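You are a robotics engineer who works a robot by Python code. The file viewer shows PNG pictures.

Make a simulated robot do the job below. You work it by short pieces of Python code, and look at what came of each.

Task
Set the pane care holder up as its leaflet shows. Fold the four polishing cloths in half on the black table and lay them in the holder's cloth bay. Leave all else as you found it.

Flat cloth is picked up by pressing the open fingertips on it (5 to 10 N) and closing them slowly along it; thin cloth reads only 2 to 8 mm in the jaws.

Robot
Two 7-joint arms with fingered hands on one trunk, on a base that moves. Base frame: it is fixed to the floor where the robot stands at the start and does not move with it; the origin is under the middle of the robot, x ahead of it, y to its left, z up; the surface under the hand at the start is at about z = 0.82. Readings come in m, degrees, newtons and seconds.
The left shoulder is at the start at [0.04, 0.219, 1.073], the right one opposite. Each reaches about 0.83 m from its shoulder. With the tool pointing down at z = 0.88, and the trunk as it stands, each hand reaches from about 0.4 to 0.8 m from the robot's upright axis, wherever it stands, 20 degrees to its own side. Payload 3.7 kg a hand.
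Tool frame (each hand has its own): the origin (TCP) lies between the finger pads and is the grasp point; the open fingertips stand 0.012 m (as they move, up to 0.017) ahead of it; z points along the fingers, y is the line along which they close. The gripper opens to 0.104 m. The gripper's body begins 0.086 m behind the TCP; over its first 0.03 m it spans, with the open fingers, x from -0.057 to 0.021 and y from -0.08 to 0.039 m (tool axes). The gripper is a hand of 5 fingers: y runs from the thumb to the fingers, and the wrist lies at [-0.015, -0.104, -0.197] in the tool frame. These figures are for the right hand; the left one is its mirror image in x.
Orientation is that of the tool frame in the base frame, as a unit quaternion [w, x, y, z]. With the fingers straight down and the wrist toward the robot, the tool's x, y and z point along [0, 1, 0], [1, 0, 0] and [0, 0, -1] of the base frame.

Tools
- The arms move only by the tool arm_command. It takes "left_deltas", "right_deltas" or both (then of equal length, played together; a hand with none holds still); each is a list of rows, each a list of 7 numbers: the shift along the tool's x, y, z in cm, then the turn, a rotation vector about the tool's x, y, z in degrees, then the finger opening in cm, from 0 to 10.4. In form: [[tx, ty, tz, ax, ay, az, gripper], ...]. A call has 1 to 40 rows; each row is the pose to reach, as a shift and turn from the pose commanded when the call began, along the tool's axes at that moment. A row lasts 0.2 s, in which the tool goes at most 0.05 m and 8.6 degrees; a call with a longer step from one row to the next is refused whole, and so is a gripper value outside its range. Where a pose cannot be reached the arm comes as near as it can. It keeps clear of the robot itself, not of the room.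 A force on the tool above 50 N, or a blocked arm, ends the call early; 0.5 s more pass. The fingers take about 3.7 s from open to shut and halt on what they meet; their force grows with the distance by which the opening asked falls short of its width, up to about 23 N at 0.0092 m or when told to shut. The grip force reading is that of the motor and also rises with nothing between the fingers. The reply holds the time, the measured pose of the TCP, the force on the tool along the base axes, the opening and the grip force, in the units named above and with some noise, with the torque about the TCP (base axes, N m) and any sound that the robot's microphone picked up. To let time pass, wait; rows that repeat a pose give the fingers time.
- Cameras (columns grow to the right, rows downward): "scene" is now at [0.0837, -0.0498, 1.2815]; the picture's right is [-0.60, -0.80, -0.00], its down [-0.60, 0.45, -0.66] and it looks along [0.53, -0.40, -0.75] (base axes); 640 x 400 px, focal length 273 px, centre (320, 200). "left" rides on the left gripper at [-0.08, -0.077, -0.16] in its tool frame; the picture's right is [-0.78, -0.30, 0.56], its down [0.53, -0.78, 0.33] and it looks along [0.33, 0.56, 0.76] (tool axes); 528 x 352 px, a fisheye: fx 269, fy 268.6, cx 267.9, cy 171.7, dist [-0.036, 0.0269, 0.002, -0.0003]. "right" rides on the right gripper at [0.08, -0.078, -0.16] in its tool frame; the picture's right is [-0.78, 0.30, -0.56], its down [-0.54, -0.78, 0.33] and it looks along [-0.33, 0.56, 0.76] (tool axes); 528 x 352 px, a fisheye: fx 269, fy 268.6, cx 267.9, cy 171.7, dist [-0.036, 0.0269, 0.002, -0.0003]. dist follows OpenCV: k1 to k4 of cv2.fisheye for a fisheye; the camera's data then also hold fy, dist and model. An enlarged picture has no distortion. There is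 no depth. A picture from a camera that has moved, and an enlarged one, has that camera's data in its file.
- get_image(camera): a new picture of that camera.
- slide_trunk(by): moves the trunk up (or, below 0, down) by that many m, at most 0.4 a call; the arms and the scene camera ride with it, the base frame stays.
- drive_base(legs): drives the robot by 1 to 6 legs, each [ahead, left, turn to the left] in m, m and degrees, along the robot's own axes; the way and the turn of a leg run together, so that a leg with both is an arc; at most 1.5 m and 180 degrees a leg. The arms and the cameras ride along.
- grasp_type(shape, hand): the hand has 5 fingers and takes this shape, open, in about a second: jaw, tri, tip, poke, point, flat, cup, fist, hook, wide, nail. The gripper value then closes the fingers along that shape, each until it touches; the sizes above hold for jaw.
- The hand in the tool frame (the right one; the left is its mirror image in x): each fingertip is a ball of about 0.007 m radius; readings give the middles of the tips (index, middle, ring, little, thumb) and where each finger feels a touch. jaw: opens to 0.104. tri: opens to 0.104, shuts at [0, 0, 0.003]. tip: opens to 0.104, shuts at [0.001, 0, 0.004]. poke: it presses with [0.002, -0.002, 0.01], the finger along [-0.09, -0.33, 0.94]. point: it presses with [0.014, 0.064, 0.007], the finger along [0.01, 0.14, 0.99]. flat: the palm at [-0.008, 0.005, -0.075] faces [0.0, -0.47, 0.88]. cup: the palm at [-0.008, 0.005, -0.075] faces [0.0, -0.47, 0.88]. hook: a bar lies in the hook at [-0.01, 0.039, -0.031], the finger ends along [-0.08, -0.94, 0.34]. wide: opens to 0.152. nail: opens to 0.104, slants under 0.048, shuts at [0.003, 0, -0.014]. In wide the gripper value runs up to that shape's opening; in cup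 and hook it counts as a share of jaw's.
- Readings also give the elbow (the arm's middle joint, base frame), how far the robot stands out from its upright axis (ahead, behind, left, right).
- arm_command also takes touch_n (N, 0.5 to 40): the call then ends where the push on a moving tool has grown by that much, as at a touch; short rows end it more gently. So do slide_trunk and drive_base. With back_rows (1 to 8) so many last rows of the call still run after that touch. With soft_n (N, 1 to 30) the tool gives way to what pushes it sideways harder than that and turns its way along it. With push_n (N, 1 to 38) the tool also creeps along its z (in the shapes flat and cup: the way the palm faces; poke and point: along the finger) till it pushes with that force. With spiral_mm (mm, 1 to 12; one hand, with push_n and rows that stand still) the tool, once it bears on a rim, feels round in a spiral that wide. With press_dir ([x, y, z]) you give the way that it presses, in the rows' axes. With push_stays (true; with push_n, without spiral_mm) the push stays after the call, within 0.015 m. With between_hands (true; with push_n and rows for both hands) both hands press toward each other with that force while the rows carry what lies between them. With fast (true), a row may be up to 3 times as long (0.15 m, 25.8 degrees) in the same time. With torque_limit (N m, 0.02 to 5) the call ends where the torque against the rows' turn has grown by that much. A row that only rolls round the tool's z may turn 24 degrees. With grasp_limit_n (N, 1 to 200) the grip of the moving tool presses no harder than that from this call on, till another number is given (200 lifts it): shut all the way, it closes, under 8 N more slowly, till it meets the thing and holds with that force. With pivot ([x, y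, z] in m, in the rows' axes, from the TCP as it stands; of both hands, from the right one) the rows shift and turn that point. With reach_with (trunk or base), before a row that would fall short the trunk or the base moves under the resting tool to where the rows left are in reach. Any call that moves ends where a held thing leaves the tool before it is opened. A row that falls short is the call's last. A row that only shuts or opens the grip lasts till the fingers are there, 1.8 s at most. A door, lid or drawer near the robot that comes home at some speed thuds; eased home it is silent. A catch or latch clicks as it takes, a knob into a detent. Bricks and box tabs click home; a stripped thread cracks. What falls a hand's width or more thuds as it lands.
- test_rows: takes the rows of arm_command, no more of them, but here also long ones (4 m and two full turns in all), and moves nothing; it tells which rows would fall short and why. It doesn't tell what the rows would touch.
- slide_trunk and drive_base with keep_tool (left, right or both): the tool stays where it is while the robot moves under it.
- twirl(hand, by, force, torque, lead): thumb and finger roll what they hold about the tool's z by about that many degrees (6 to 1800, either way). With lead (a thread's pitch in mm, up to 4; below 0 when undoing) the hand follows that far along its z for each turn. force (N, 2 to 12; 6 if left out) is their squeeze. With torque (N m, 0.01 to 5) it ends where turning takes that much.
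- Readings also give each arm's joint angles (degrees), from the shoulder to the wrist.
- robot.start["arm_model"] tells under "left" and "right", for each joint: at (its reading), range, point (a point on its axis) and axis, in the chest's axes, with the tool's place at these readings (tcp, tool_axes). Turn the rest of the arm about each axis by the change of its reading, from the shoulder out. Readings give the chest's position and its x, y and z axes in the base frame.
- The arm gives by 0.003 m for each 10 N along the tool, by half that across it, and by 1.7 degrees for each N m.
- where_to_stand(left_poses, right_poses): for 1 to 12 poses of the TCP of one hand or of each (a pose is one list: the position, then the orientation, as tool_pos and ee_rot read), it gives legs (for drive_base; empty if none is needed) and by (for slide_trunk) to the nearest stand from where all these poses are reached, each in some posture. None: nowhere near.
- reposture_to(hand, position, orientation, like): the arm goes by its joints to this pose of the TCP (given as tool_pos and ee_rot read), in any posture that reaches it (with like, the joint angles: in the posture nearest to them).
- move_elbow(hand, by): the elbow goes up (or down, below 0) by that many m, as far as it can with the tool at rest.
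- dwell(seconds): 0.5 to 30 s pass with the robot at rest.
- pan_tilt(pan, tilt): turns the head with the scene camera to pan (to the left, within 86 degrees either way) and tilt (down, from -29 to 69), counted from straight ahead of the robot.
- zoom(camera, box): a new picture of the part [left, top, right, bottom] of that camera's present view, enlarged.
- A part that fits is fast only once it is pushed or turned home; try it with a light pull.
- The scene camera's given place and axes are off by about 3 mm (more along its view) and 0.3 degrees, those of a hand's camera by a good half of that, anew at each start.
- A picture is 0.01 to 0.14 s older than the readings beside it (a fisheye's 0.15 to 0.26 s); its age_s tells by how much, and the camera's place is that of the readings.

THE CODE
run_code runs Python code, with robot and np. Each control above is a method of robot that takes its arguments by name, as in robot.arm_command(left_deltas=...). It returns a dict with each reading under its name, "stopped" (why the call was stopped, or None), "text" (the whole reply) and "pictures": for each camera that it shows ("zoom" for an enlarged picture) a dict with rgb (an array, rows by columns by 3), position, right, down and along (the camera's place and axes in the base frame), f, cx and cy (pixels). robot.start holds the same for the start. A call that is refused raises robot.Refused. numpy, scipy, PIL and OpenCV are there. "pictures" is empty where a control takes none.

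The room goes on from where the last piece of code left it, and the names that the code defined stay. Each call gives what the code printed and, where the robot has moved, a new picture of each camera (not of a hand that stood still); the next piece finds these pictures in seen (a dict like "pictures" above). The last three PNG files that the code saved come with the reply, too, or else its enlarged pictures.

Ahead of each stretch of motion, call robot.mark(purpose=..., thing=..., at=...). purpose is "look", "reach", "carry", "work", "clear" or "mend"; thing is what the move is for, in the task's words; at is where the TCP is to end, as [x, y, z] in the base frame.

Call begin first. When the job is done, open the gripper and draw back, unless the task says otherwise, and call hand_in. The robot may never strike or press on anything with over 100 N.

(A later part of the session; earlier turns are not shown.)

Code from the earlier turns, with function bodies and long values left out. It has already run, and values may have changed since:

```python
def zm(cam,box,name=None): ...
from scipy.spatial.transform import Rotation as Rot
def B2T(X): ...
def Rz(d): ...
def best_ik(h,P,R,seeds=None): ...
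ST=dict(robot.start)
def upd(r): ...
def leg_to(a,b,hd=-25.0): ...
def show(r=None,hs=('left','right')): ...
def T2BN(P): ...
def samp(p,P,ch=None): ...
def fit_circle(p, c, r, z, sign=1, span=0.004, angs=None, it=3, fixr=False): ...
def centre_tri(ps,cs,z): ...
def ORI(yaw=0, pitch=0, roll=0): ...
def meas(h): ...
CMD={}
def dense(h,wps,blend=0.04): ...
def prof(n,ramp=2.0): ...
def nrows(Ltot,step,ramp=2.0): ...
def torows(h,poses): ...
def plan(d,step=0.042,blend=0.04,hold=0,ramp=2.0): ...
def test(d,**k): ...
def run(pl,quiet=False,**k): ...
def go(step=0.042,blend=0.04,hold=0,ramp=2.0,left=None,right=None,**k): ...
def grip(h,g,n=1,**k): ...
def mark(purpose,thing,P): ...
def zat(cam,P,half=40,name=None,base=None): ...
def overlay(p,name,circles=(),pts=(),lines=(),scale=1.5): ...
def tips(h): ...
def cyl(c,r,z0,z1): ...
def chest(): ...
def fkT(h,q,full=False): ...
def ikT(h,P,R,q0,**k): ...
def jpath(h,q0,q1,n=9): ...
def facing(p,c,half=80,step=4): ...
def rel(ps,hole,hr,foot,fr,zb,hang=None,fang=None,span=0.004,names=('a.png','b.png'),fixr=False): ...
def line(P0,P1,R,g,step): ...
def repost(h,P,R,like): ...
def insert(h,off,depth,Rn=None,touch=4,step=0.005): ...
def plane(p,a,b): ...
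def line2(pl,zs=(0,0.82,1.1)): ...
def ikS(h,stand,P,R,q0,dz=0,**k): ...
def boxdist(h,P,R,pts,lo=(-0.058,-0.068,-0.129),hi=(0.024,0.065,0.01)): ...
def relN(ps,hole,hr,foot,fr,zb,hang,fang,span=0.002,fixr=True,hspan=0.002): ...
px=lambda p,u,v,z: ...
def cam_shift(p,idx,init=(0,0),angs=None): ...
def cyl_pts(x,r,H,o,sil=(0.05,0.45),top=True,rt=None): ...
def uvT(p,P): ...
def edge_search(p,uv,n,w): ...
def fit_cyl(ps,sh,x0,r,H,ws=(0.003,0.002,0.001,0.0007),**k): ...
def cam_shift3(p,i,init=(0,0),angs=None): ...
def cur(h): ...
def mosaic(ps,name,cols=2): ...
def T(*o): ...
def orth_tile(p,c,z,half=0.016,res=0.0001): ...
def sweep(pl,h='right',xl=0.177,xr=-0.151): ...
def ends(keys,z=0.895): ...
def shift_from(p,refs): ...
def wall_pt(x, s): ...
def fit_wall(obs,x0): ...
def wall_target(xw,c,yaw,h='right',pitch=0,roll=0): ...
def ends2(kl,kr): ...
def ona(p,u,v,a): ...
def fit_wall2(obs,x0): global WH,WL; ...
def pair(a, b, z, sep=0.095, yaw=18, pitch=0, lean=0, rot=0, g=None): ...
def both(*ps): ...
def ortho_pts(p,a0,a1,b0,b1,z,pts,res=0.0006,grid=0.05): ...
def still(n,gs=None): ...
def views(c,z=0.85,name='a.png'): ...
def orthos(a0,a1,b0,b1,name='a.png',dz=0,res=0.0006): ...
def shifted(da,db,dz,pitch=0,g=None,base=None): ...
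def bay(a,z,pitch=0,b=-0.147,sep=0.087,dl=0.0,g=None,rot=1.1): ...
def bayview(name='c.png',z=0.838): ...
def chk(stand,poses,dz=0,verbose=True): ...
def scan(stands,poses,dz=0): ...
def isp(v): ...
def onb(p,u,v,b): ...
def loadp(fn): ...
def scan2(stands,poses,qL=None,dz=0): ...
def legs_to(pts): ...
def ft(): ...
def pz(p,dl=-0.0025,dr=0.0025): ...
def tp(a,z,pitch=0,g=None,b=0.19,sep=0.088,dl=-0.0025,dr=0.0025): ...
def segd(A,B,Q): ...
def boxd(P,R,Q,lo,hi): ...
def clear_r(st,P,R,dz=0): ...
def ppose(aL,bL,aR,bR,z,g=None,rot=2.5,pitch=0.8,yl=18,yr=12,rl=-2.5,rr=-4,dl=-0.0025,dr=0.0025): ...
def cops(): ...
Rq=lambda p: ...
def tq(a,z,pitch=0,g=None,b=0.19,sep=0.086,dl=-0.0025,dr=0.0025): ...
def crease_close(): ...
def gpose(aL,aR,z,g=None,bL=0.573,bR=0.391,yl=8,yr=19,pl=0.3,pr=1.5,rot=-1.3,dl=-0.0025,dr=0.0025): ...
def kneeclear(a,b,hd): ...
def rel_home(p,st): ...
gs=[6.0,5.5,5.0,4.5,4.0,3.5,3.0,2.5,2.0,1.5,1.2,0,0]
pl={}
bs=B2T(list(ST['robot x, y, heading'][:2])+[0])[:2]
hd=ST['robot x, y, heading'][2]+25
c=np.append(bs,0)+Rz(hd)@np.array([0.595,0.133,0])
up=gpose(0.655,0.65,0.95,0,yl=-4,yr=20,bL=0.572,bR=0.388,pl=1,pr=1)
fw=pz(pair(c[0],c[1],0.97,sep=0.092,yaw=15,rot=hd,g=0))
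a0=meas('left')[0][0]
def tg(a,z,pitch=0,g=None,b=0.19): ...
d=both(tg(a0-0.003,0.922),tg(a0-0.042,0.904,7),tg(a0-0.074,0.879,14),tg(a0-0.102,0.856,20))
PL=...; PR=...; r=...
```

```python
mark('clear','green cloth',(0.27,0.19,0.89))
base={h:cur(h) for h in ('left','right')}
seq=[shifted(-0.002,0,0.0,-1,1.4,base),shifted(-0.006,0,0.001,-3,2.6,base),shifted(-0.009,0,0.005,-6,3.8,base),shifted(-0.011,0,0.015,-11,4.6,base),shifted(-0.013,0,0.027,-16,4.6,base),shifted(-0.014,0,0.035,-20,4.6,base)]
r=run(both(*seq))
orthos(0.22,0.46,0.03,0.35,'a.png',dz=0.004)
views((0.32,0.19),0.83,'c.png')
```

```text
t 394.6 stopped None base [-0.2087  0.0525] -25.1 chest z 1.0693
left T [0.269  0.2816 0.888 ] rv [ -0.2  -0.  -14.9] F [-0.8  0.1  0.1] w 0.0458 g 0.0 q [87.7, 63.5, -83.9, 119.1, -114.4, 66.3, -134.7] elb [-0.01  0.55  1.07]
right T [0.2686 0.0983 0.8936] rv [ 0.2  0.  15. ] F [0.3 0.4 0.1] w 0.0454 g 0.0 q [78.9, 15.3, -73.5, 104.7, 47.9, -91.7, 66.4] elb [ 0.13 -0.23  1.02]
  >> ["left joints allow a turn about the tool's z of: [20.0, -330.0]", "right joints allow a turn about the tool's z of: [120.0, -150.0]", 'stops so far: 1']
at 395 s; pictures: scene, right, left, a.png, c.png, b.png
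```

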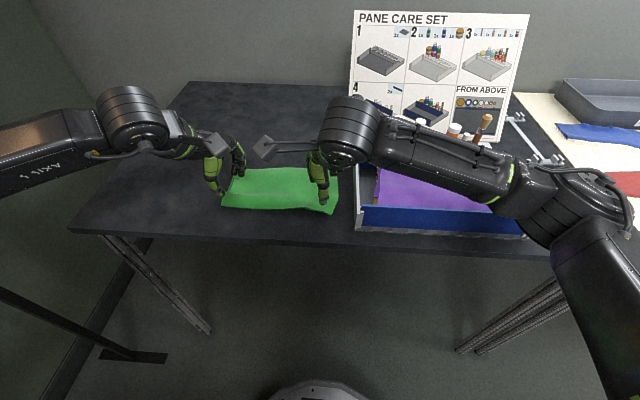

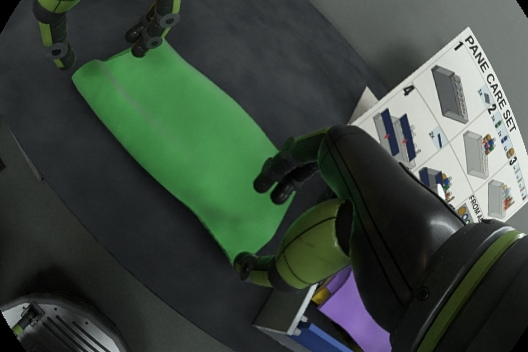

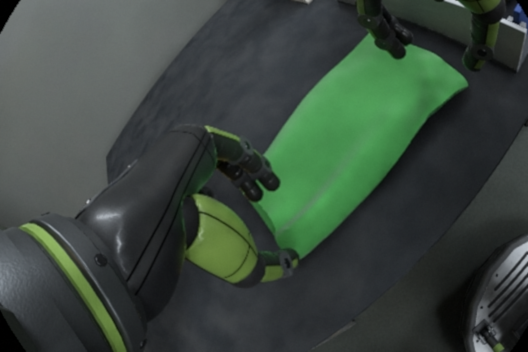

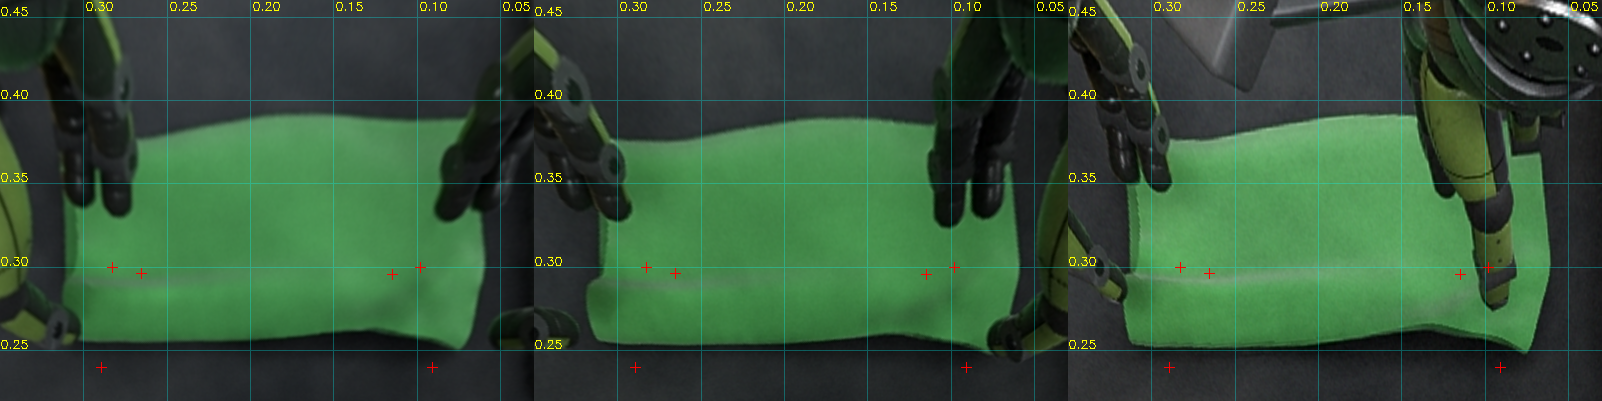

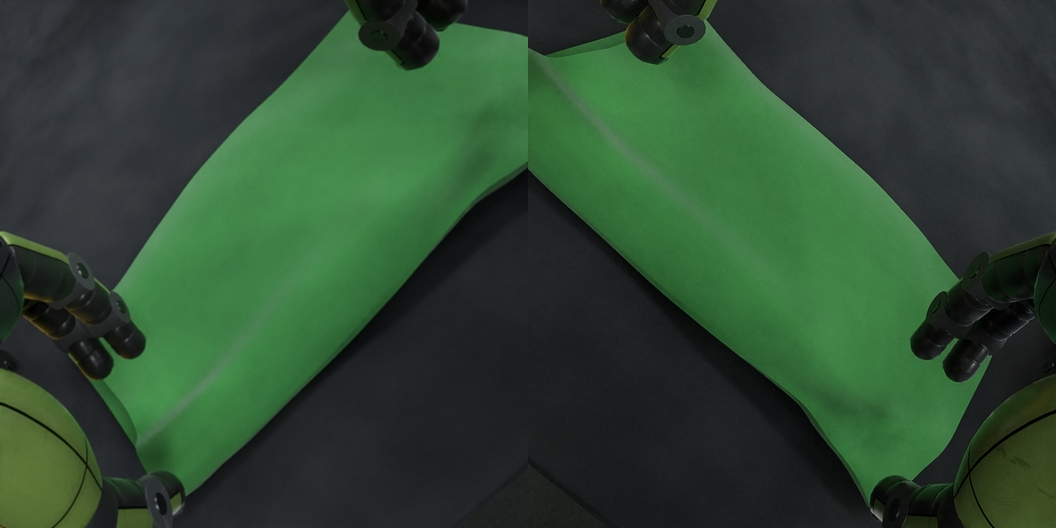

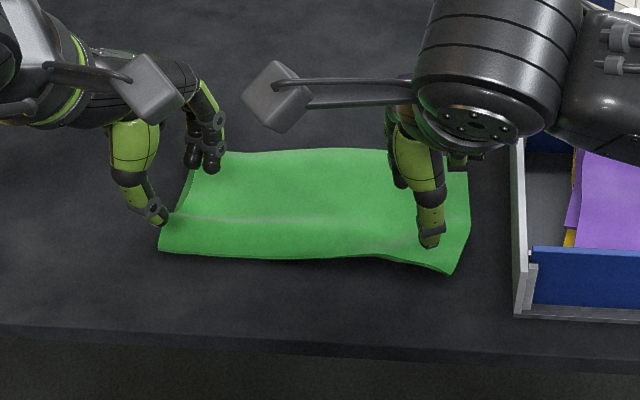

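```python
mark('reach','green cloth',(0.264,0.188,0.84))
d=both(tp(0.2635,0.86,7,4.6,b=0.188,sep=0.087),tp(0.2635,0.8395,7,4.6,b=0.188,sep=0.087))
r=go(step=0.02,blend=0.01,**d)
mark('work','green cloth',(0.271,0.188,0.837))
r=crease_close()
print(ST['left_fingertips'],ST['right_fingertips'])
PL,RL=meas('left'); PR,RR_=meas('right'); mosaic([zat('left',PL,60),zat('right',PL,50),zat('left',PR,50),zat('right',PR,60)],'c.png',2)
```

```text
t 396.0 stopped None base [-0.2087  0.0526] -25.1 chest z 1.068
left T [0.2636 0.2745 0.8372] rv [  0.9  -7.  -14.8] F [-0.6  0.3  0.3] w 0.0458 g 0.1 q [81.1, 65.4, -89.4, 124.9, -133.8, 58.5, -123.9] elb [-0.02  0.56  1.05]
right T [0.2628 0.1002 0.8416] rv [-0.8 -6.8 15. ] F [0.2 0.3 0.3] w 0.0454 g 0.1 q [73.2, 16.4, -80.4, 109.8, 33.8, -88.6, 72.0] elb [ 0.13 -0.23  0.98]
  >> ["left joints allow a turn about the tool's z of: [30.0, -320.0]", "right joints allow a turn about the tool's z of: [110.0, -220.0]", 'stops so far: 1']
t 399.1 stopped None base [-0.2087  0.0526] -25.1 chest z 1.068
left T [0.2708 0.2741 0.8353] rv [  0.7  -7.3 -14.9] F [-1.5 -1.7  5.1] w 0.0082 g 20.1 q [80.7, 64.6, -89.2, 123.2, -133.9, 57.5, -124.5] elb [-0.02  0.55  1.04]
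right T [0.271  0.1017 0.8395] rv [-0.6 -7.2 15.1] F [2.3 2.5 4.4] w 0.0096 g 20.0 q [72.9, 16.3, -80.3, 108.0, 33.2, -87.0, 71.1] elb [ 0.13 -0.23  0.98]
  >> ["left joints allow a turn about the tool's z of: [30.0, -320.0]", "right joints allow a turn about the tool's z of: [110.0, -210.0]", 'stops so far: 1']
[[-0.0087, 0.0118, 0.0032], [0.0086, 0.0102, 0.0031], [0.0251, -0.0036, -0.0661], [0.0368, -0.0049, -0.0703], [-0.0029, -0.0035, 0.0004]] [[0.0078, 0.0111, 0.0038], [-0.0087, 0.0104, 0.003], [-0.024, -0.0069, -0.0639], [-0.0362, -0.0063, -0.0702], [0.0021, -0.007, 0.0009]]
at 399 s; pictures: scene, right, left, c.png
```

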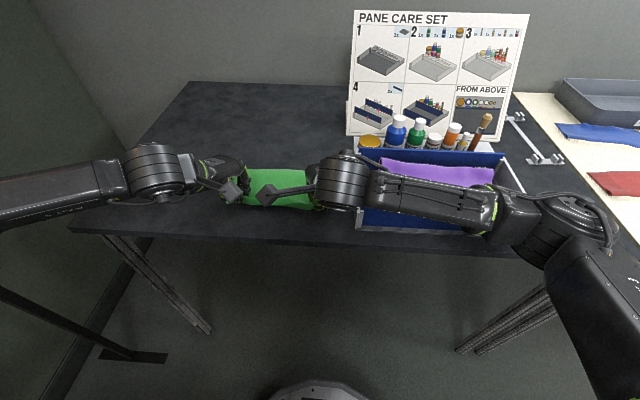

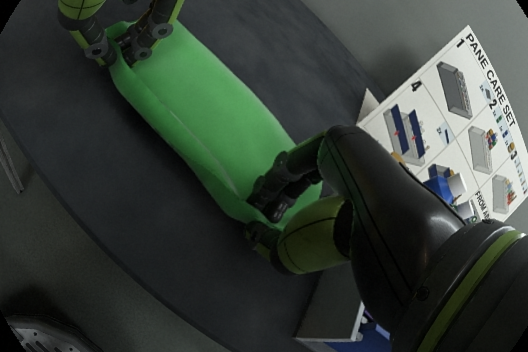

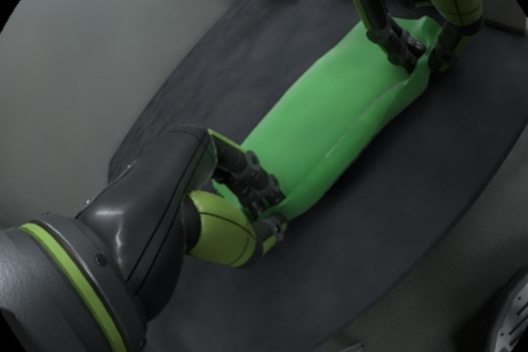

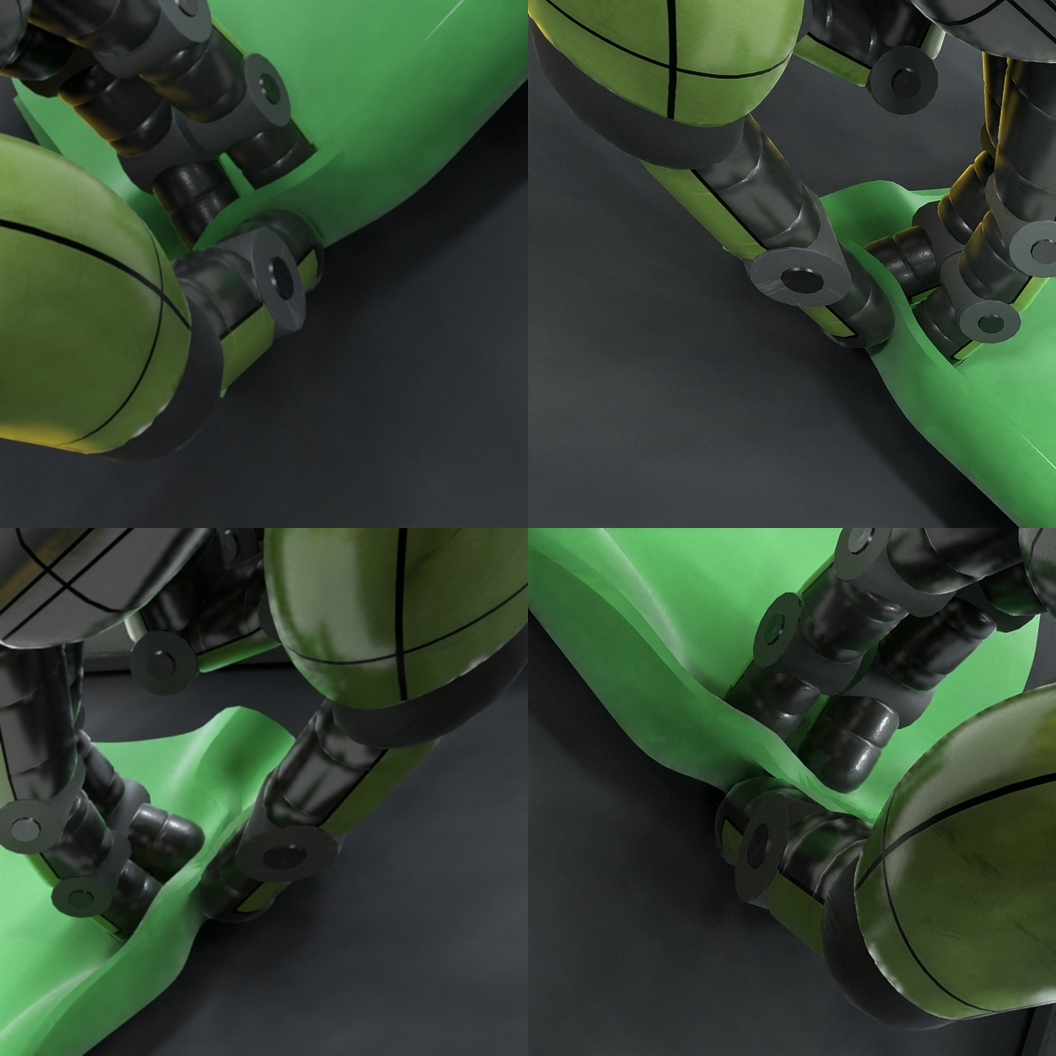

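```python
mark('carry','green cloth',(0.352,-0.145,0.885))
bb=-0.145
d=both(tp(0.271,0.88,4,0,b=0.188,sep=0.087),tp(0.225,0.97,0,0,b=0.19,sep=0.087),bay(0.195,0.99,b=0.10),bay(0.183,0.99,b=0.0),bay(0.183,0.98,b=bb))
r=test(d,step=0.028)
if 'every row' in r['text']:
    r=go(step=0.028,**d)
    views((0.183,-0.145),0.91,'a.png')
```

```text
20 every row is in reach
left fingertips at the last pose, as now bent (base frame): [[0.144, -0.144, 0.97], [0.153, -0.129, 0.971], [0.153, -0.108, 1.04], [0.16, -0.098, 1.044], [0.136, -0.13, 0.974]]
right fingertips at the last pose, as now bent (base frame): [[0.081, -0.282, 0.977], [0.079, -0.299, 0.978], [0.06, -0.311, 1.045], [0.058, -0.323, 1.051], [0.063, -0.285, 0.98]]
t 404.3 stopped None base [-0.2087  0.0526] -25.1 chest z 1.0694
left T [ 0.1818 -0.0577  0.9735] rv [  0.2   0.1 -14. ] F [-0.5 -1.   0.2] w 0.007 g 19.7 q [105.4, 2.7, -84.2, 105.4, -110.3, 91.6, -91.5] elb [0.13 0.27 1.16]
right T [ 0.1847 -0.2317  0.9806] rv [-0.2  0.4 15.9] F [0.2 1.2 0. ] w 0.0072 g 19.7 q [76.8, 78.9, -50.6, 128.1, 84.5, -81.6, 32.7] elb [-0.1  -0.47  1.06]
  >> ["left joints allow a turn about the tool's z of: [60.0, -80.0]", "right joints allow a turn about the tool's z of: [150.0, -200.0]", 'stops so far: 1']
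at 405 s; pictures: scene, right, left, a.png, b.png
```

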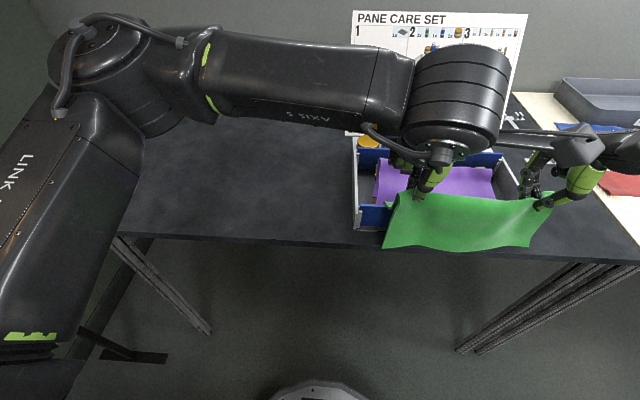

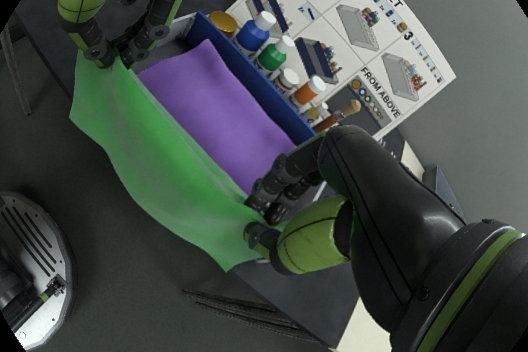

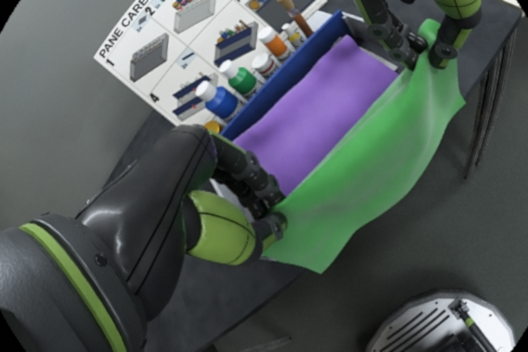

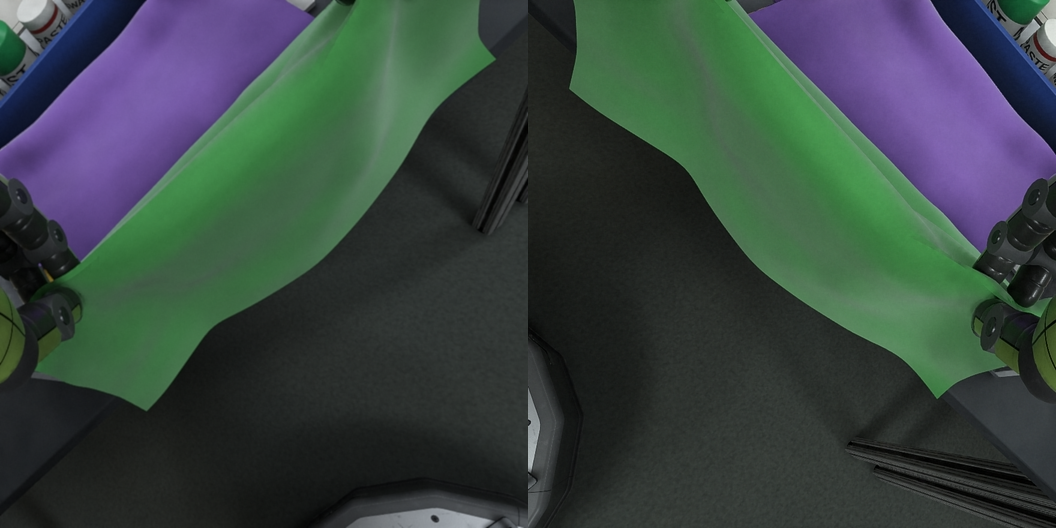

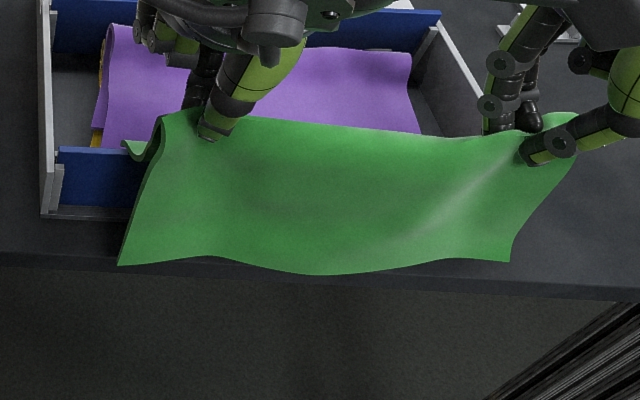

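```python
zL=zm('scene',[370,175,466,255])
mosaic([zL,zm('scene',[490,180,570,255]),zat('left',(0.19,-0.04,0.95),70),zat('right',(0.19,-0.05,0.95),60)],'a.png',2)
PS=seen['scene']
print('near-left corner',T((PS,383,248),(seen['left'],321,274),(seen['right'],70,113)))
print('near-right corner',T((PS,528,246),(seen['left'],466,102),(seen['right'],226,272)))
```

```text
near-left corner (array([ 0.159 , -0.0253,  0.8623]), [0.0021, 0.0021, 0.004])
near-right corner (array([ 0.1677, -0.2665,  0.8814]), [0.0012, 0.0013, 0.0016])
at 405 s; pictures: a.png
```

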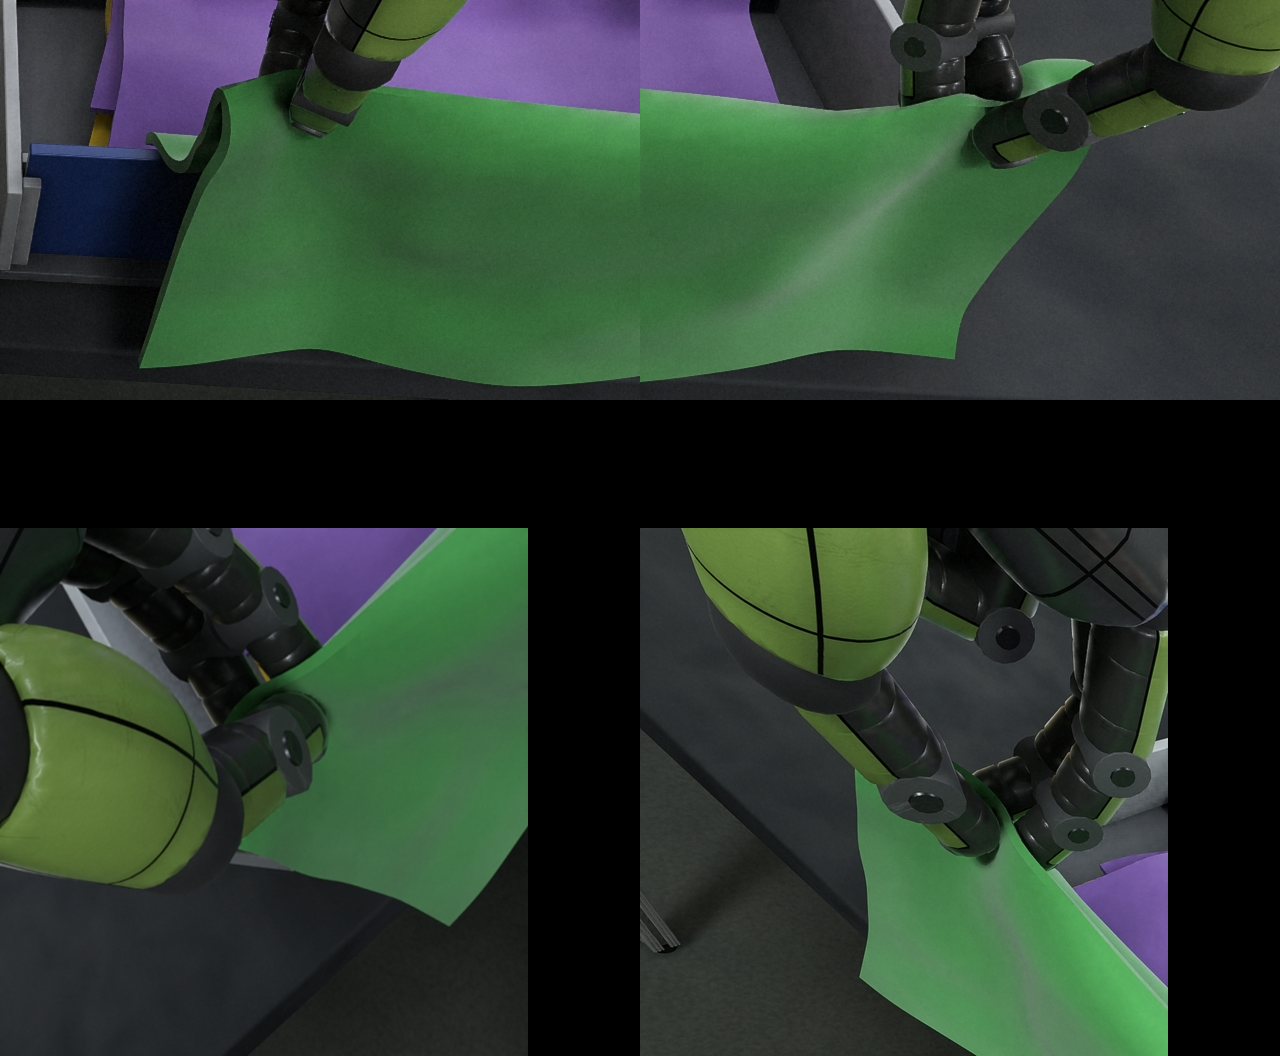

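```python
for uv in [(147,134),(180,172),(220,90)]:
    print(uv,[ona(zL,*uv,a).round(3) for a in (0.19,0.21,0.232,0.25)])
print('wall top',ona(zL,100,146,0.232).round(3))
test(both(bay(0.15,0.988,b=bb)))
```

```text
(147, 134) [array([ 0.19 , -0.014,  0.947]), array([ 0.21 , -0.019,  0.925]), array([ 0.232, -0.025,  0.901]), array([ 0.25 , -0.029,  0.881])]
(180, 172) [array([ 0.19 , -0.028,  0.929]), array([ 0.21 , -0.034,  0.906]), array([ 0.232, -0.041,  0.88 ]), array([ 0.25 , -0.046,  0.859])]
(220, 90) [array([ 0.19 , -0.033,  0.969]), array([ 0.21 , -0.039,  0.949]), array([ 0.232, -0.046,  0.926]), array([ 0.25 , -0.052,  0.908])]
wall top [ 0.232 -0.009  0.892]
1 every row is in reach
left fingertips at the last pose, as now bent (base frame): [[0.114, -0.129, 0.982], [0.122, -0.115, 0.983], [0.123, -0.094, 1.052], [0.129, -0.084, 1.056], [0.106, -0.116, 0.986]]
right fingertips at the last pose, as now bent (base frame): [[0.05, -0.267, 0.986], [0.048, -0.285, 0.987], [0.03, -0.299, 1.055], [0.028, -0.31, 1.061], [0.032, -0.272, 0.988]]
at 405 s; pictures: scene
```

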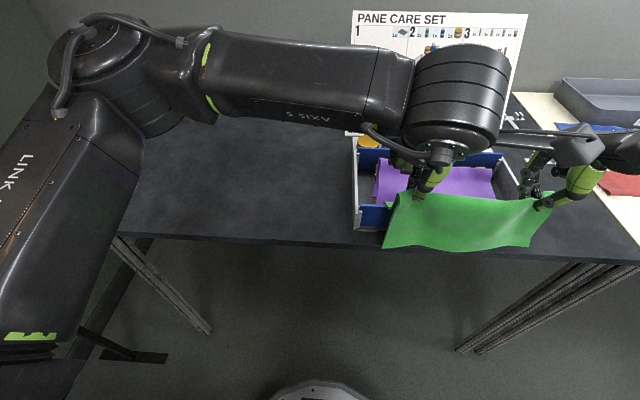

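```python
mark('mend','green cloth',(0.16,-0.145,0.98))
d=both(bay(0.158,1.012,b=bb),bay(0.148,0.998,b=bb),bay(0.158,0.978,b=bb))
r=test(d,step=0.015,blend=0.012)
if 'every row' in r['text']:
    r=go(step=0.015,blend=0.012,**d)
    zL=zm('scene',[365,190,477,280]); mosaic([zL,zm('scene',[490,190,590,275])],'a.png',2)
```

```text
8 every row is in reach
left fingertips at the last pose, as now bent (base frame): [[0.121, -0.133, 0.972], [0.129, -0.118, 0.973], [0.13, -0.097, 1.042], [0.137, -0.087, 1.046], [0.113, -0.12, 0.976]]
right fingertips at the last pose, as now bent (base frame): [[0.058, -0.271, 0.976], [0.055, -0.289, 0.977], [0.037, -0.302, 1.045], [0.036, -0.314, 1.051], [0.039, -0.275, 0.978]]
t 406.6 stopped None base [-0.2087  0.0525] -25.1 chest z 1.0694
left T [ 0.1564 -0.0583  0.9756] rv [  0.4   0.2 -14. ] F [-0.6 -1.1 -0.1] w 0.007 g 19.7 q [106.6, 1.7, -83.5, 108.9, -108.9, 93.6, -87.2] elb [0.13 0.27 1.16]
right T [ 0.1595 -0.2326  0.9803] rv [-0.2 -0.  16.4] F [0.1 1.4 0. ] w 0.0072 g 20.2 q [75.9, 83.9, -49.1, 132.8, 87.1, -79.6, 33.2] elb [-0.12 -0.48  1.07]
  >> ["left joints allow a turn about the tool's z of: [60.0, -80.0]", "right joints allow a turn about the tool's z of: [140.0, -200.0]", 'stops so far: 1']
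at 407 s; pictures: scene, right, left, a.png
```

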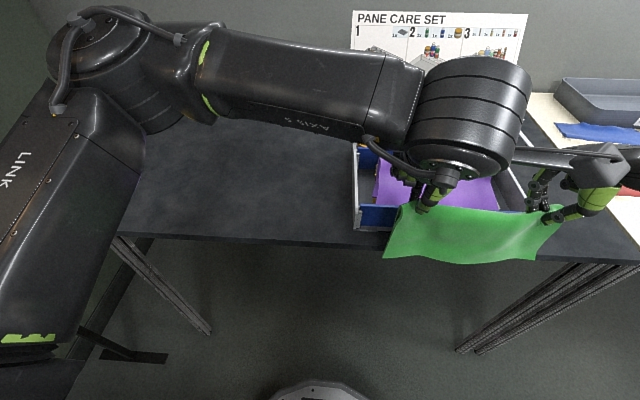

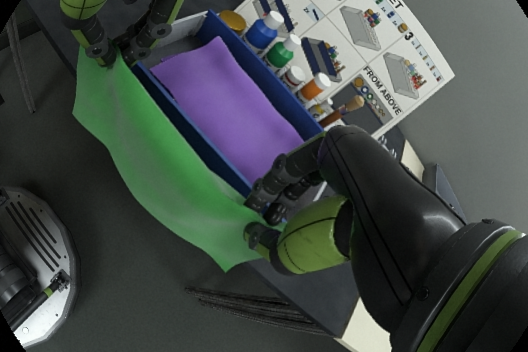

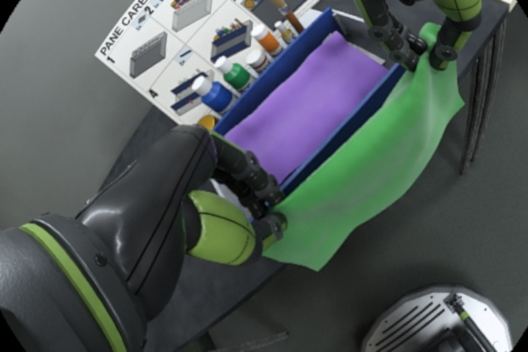

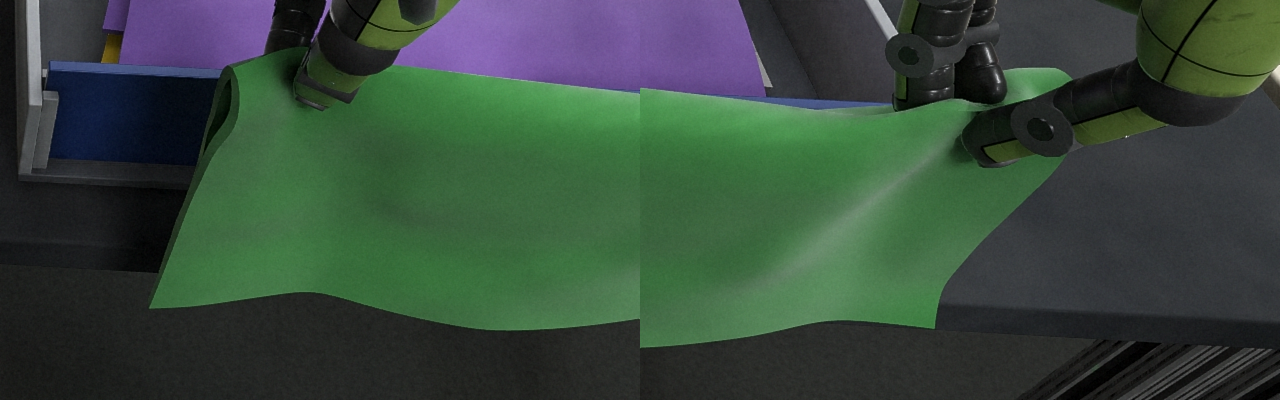

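```python
mark('carry','green cloth',(0.354,-0.145,0.886))
dB=both(bay(0.185,0.962,b=bb),bay(0.218,0.947,b=bb),bay(0.26,0.928,b=bb),bay(0.297,0.913,2,b=bb),bay(0.338,0.899,9,dl=-0.001,b=bb))
r=test(dB,step=0.017)
if 'every row' in r['text']:
    r=go(step=0.017,**dB)
    bayview('a.png',0.866)
```

```text
14 every row is in reach
left fingertips at the last pose, as now bent (base frame): [[0.284, -0.208, 0.894], [0.292, -0.194, 0.896], [0.283, -0.168, 0.962], [0.289, -0.158, 0.966], [0.275, -0.195, 0.896]]
right fingertips at the last pose, as now bent (base frame): [[0.222, -0.347, 0.899], [0.219, -0.365, 0.901], [0.192, -0.374, 0.966], [0.189, -0.385, 0.973], [0.203, -0.351, 0.899]]
t 410.0 stopped None base [-0.2087  0.0526] -25.1 chest z 1.0705
left T [ 0.3348 -0.0578  0.8965] rv [  0.9  -8.7 -13.9] F [-1.  -1.   0.2] w 0.007 g 20.3 q [96.4, 2.4, -96.6, 84.8, -128.0, 71.6, -102.9] elb [0.14 0.27 1.1 ]
right T [ 0.3395 -0.2322  0.9019] rv [-1.  -8.8 16.3] F [-0.1  1.3  0.2] w 0.0072 g 19.4 q [66.9, 63.4, -58.0, 105.7, 63.2, -61.8, 24.3] elb [-0.02 -0.44  1.02]
  >> ["left joints allow a turn about the tool's z of: [50.0, -70.0]", "right joints allow a turn about the tool's z of: [160.0, -170.0]", 'stops so far: 1']
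at 410 s; pictures: scene, right, left, a.png
```

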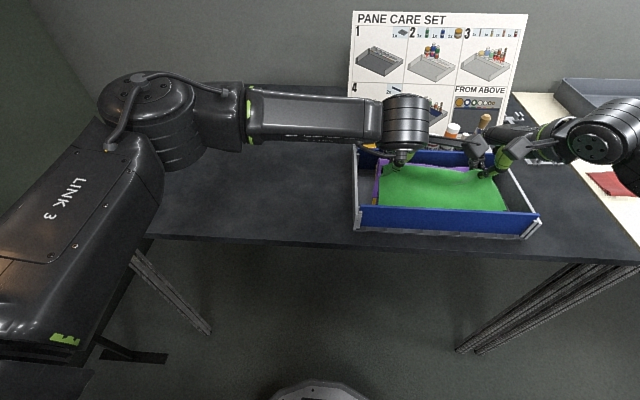

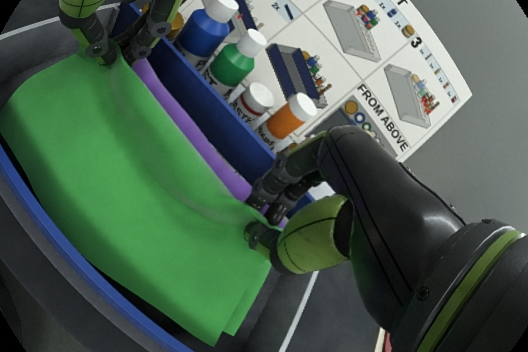

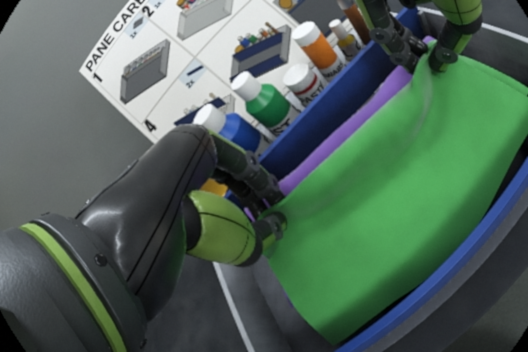

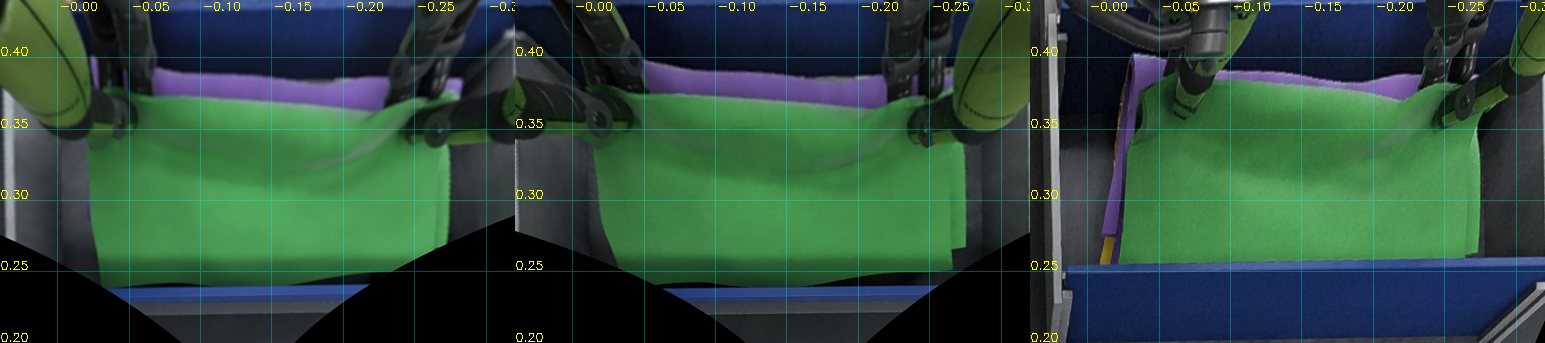

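```python
dC=both(bay(0.354,0.885,14,dl=0.0,b=bb))
r=go(step=0.006,touch_n=3,**dC)
mark('clear','green cloth',(0.30,-0.145,0.985))
base={h:cur(h) for h in ('left','right')}
seq=[shifted(-0.001,0,-0.001,0,1.2,base),shifted(-0.002,0,0.001,0,2.2,base),shifted(-0.002,0,0.012,0,2.4,base),shifted(-0.005,0,0.03,0,2.4,base),shifted(-0.016,0,0.055,-4,2.8,base),shifted(-0.034,0,0.08,-10,3.8,base),shifted(-0.055,0,0.10,-14,5.0,base)]
r=run(both(*seq))
bayview('a.png',0.868)
views((0.32,-0.143),0.87,'c.png')
```

```text
t 412.6 stopped None base [-0.2087  0.0526] -25.1 chest z 1.0705
left T [ 0.3528 -0.0581  0.8827] rv [  2.3 -14.  -13.7] F [-1.2 -0.7  0.2] w 0.007 g 19.9 q [95.0, 1.3, -99.8, 83.6, -135.3, 69.9, -99.7] elb [0.14 0.26 1.1 ]
right T [ 0.3555 -0.2319  0.888 ] rv [ -1.7 -14.   16.3] F [-0.4  1.3  0.5] w 0.0072 g 19.6 q [63.1, 63.4, -58.3, 105.6, 56.7, -54.5, 26.1] elb [-0.03 -0.44  1.01]
  >> ["left joints allow a turn about the tool's z of: [50.0, -60.0]", "right joints allow a turn about the tool's z of: [150.0, -180.0]", 'stops so far: 1']
t 414.5 stopped None base [-0.2087  0.0526] -25.1 chest z 1.0705
left T [ 0.2975 -0.0585  0.9827] rv [  0.5  -0.1 -13.9] F [-0.6  0.1  0. ] w 0.0475 g 0.1 q [104.8, 1.9, -87.6, 82.7, -110.3, 80.9, -110.9] elb [0.14 0.27 1.15]
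right T [ 0.3008 -0.2326  0.987 ] rv [ 0.4  0.  16.1] F [0.3 0.3 0.1] w 0.0485 g 0.2 q [78.9, 61.2, -53.3, 104.1, 76.4, -83.1, 22.5] elb [-0.01 -0.43  1.05]
  >> ["left joints allow a turn about the tool's z of: [40.0, -60.0]", "right joints allow a turn about the tool's z of: [160.0, -110.0]", 'stops so far: 1']
at 415 s; pictures: scene, right, left, a.png, c.png, b.png
```

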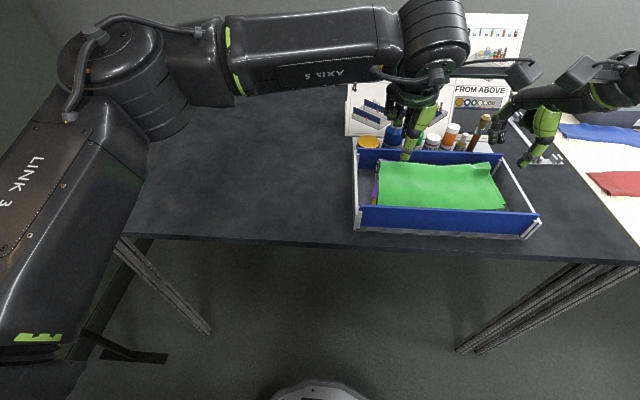

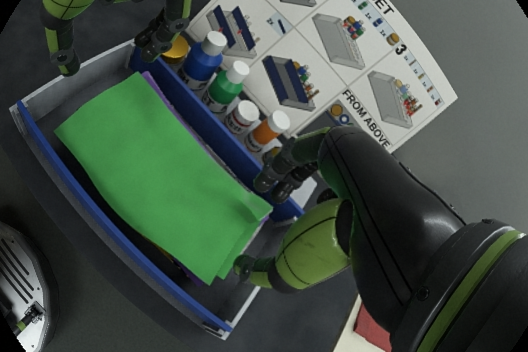

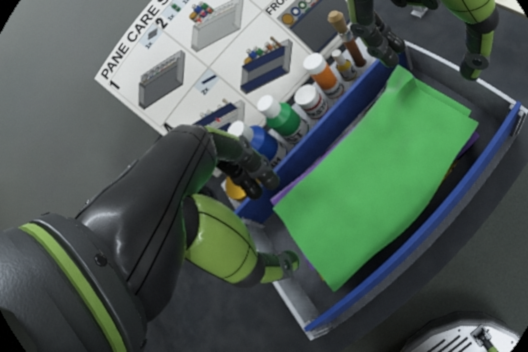

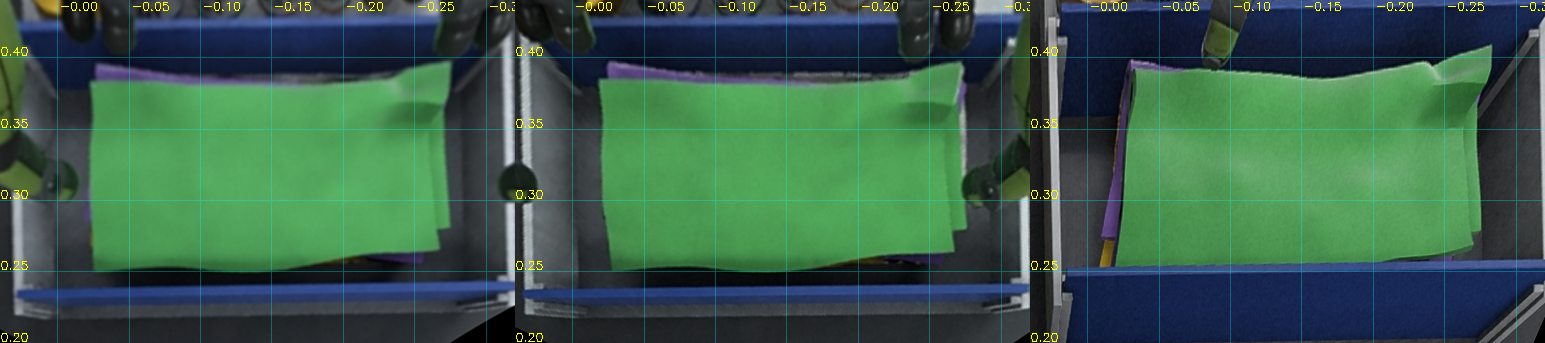

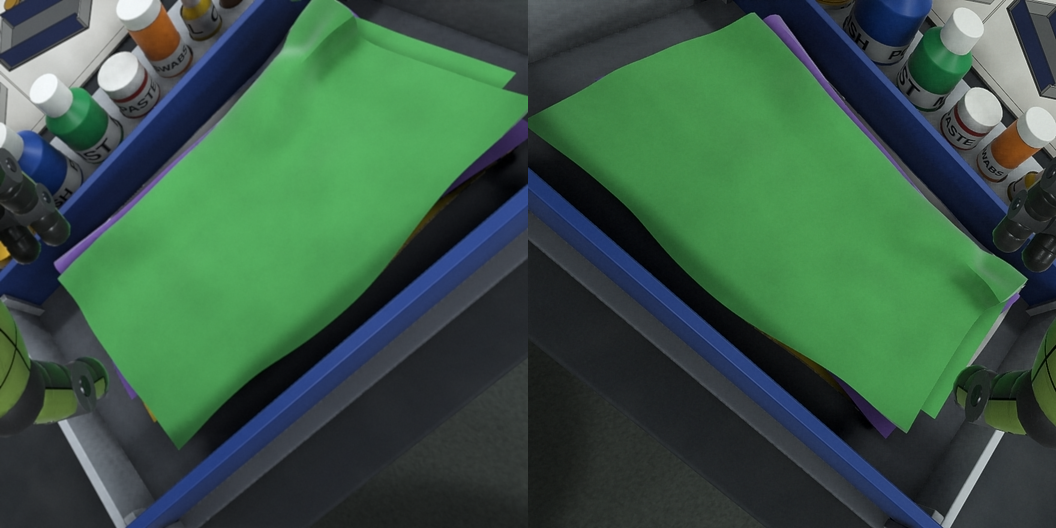

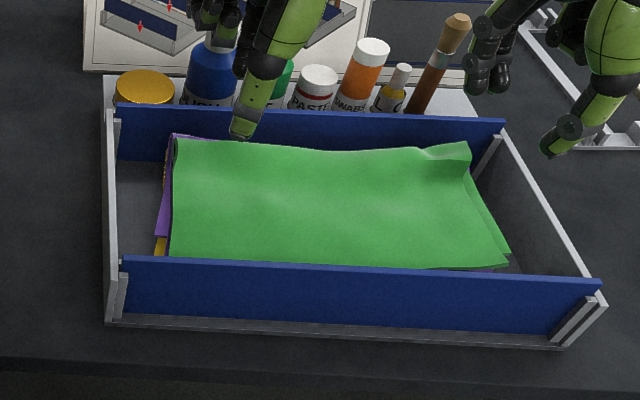

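```python
def bright(p,g=0.6): return {'rgb':(255*(p['rgb']/255.)**g).astype(np.uint8)}
mosaic([bright(zat('scene',(0.31,-0.02,0.86),34)),bright(zat('scene',(0.32,-0.27,0.86),36)),bright(zat('left',(0.27,-0.03,0.86),40)),bright(zat('right',(0.28,-0.26,0.86),45))],'a.png',2)
```

```text
at 415 s; pictures: a.png
```

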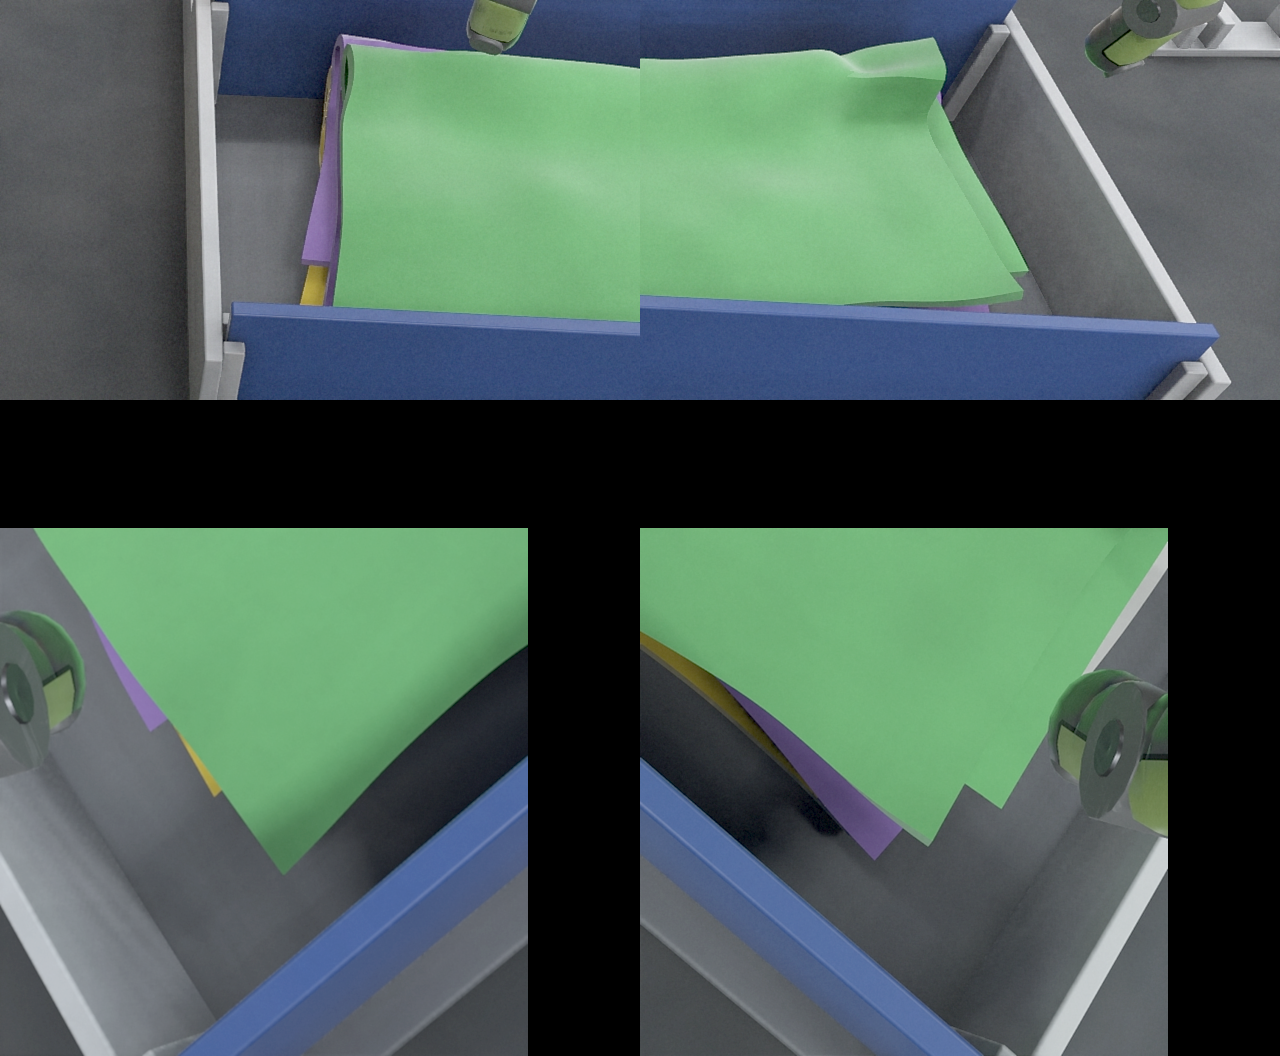

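```python
d={'left':[(np.array([0.27,0.02,1.02]),ORI(-12),7.0),(np.array([0.24,0.16,1.03]),ORI(-5),9.0)],'right':[(np.array([0.265,-0.225,1.02]),ORI(15),7.0),(np.array([0.21,-0.20,1.04]),ORI(12),9.0)]}
r=test(d)
if 'every row' in r['text']:
    mark('clear','pane care holder',(0.24,0.16,1.03))
    go(**d)
    zm('scene',[330,70,570,245],'a.png')
    mosaic([zat('right',(0.38,-0.14,0.88),130),zat('left',(0.33,-0.03,0.86),70)],'b.png',2)
```

```text
8 every row is in reach
left fingertips at the last pose, as now bent (base frame): [[0.308, 0.019, 1.026], [0.316, 0.035, 1.026], [0.29, 0.068, 1.085], [0.295, 0.079, 1.092], [0.256, 0.06, 1.027]]
right fingertips at the last pose, as now bent (base frame): [[0.139, -0.269, 1.036], [0.135, -0.286, 1.036], [0.093, -0.293, 1.095], [0.088, -0.303, 1.101], [0.073, -0.264, 1.037]]
t 416.6 stopped None base [-0.2087  0.0525] -25.1 chest z 1.0684
left T [0.2391 0.1598 1.0306] rv [-0.1 -0.4 -4.7] F [-0.5 -0.1  0. ] w 0.0912 g 0.1 q [109.4, 39.4, -80.4, 116.6, -102.6, 91.4, -108.1] elb [0.07 0.46 1.16]
right T [ 0.2094 -0.2007  1.0396] rv [ 0.   0.  12.2] F [0.2 0.1 0. ] w 0.0929 g 0.1 q [88.2, 65.0, -50.9, 120.8, 83.5, -95.2, 40.2] elb [-0.02 -0.44  1.08]
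  >> ["left joints allow a turn about the tool's z of: [50.0, -310.0]", "right joints allow a turn about the tool's z of: [150.0, -190.0]", 'stops so far: 1']
at 417 s; pictures: scene, right, left, a.png, b.png
```

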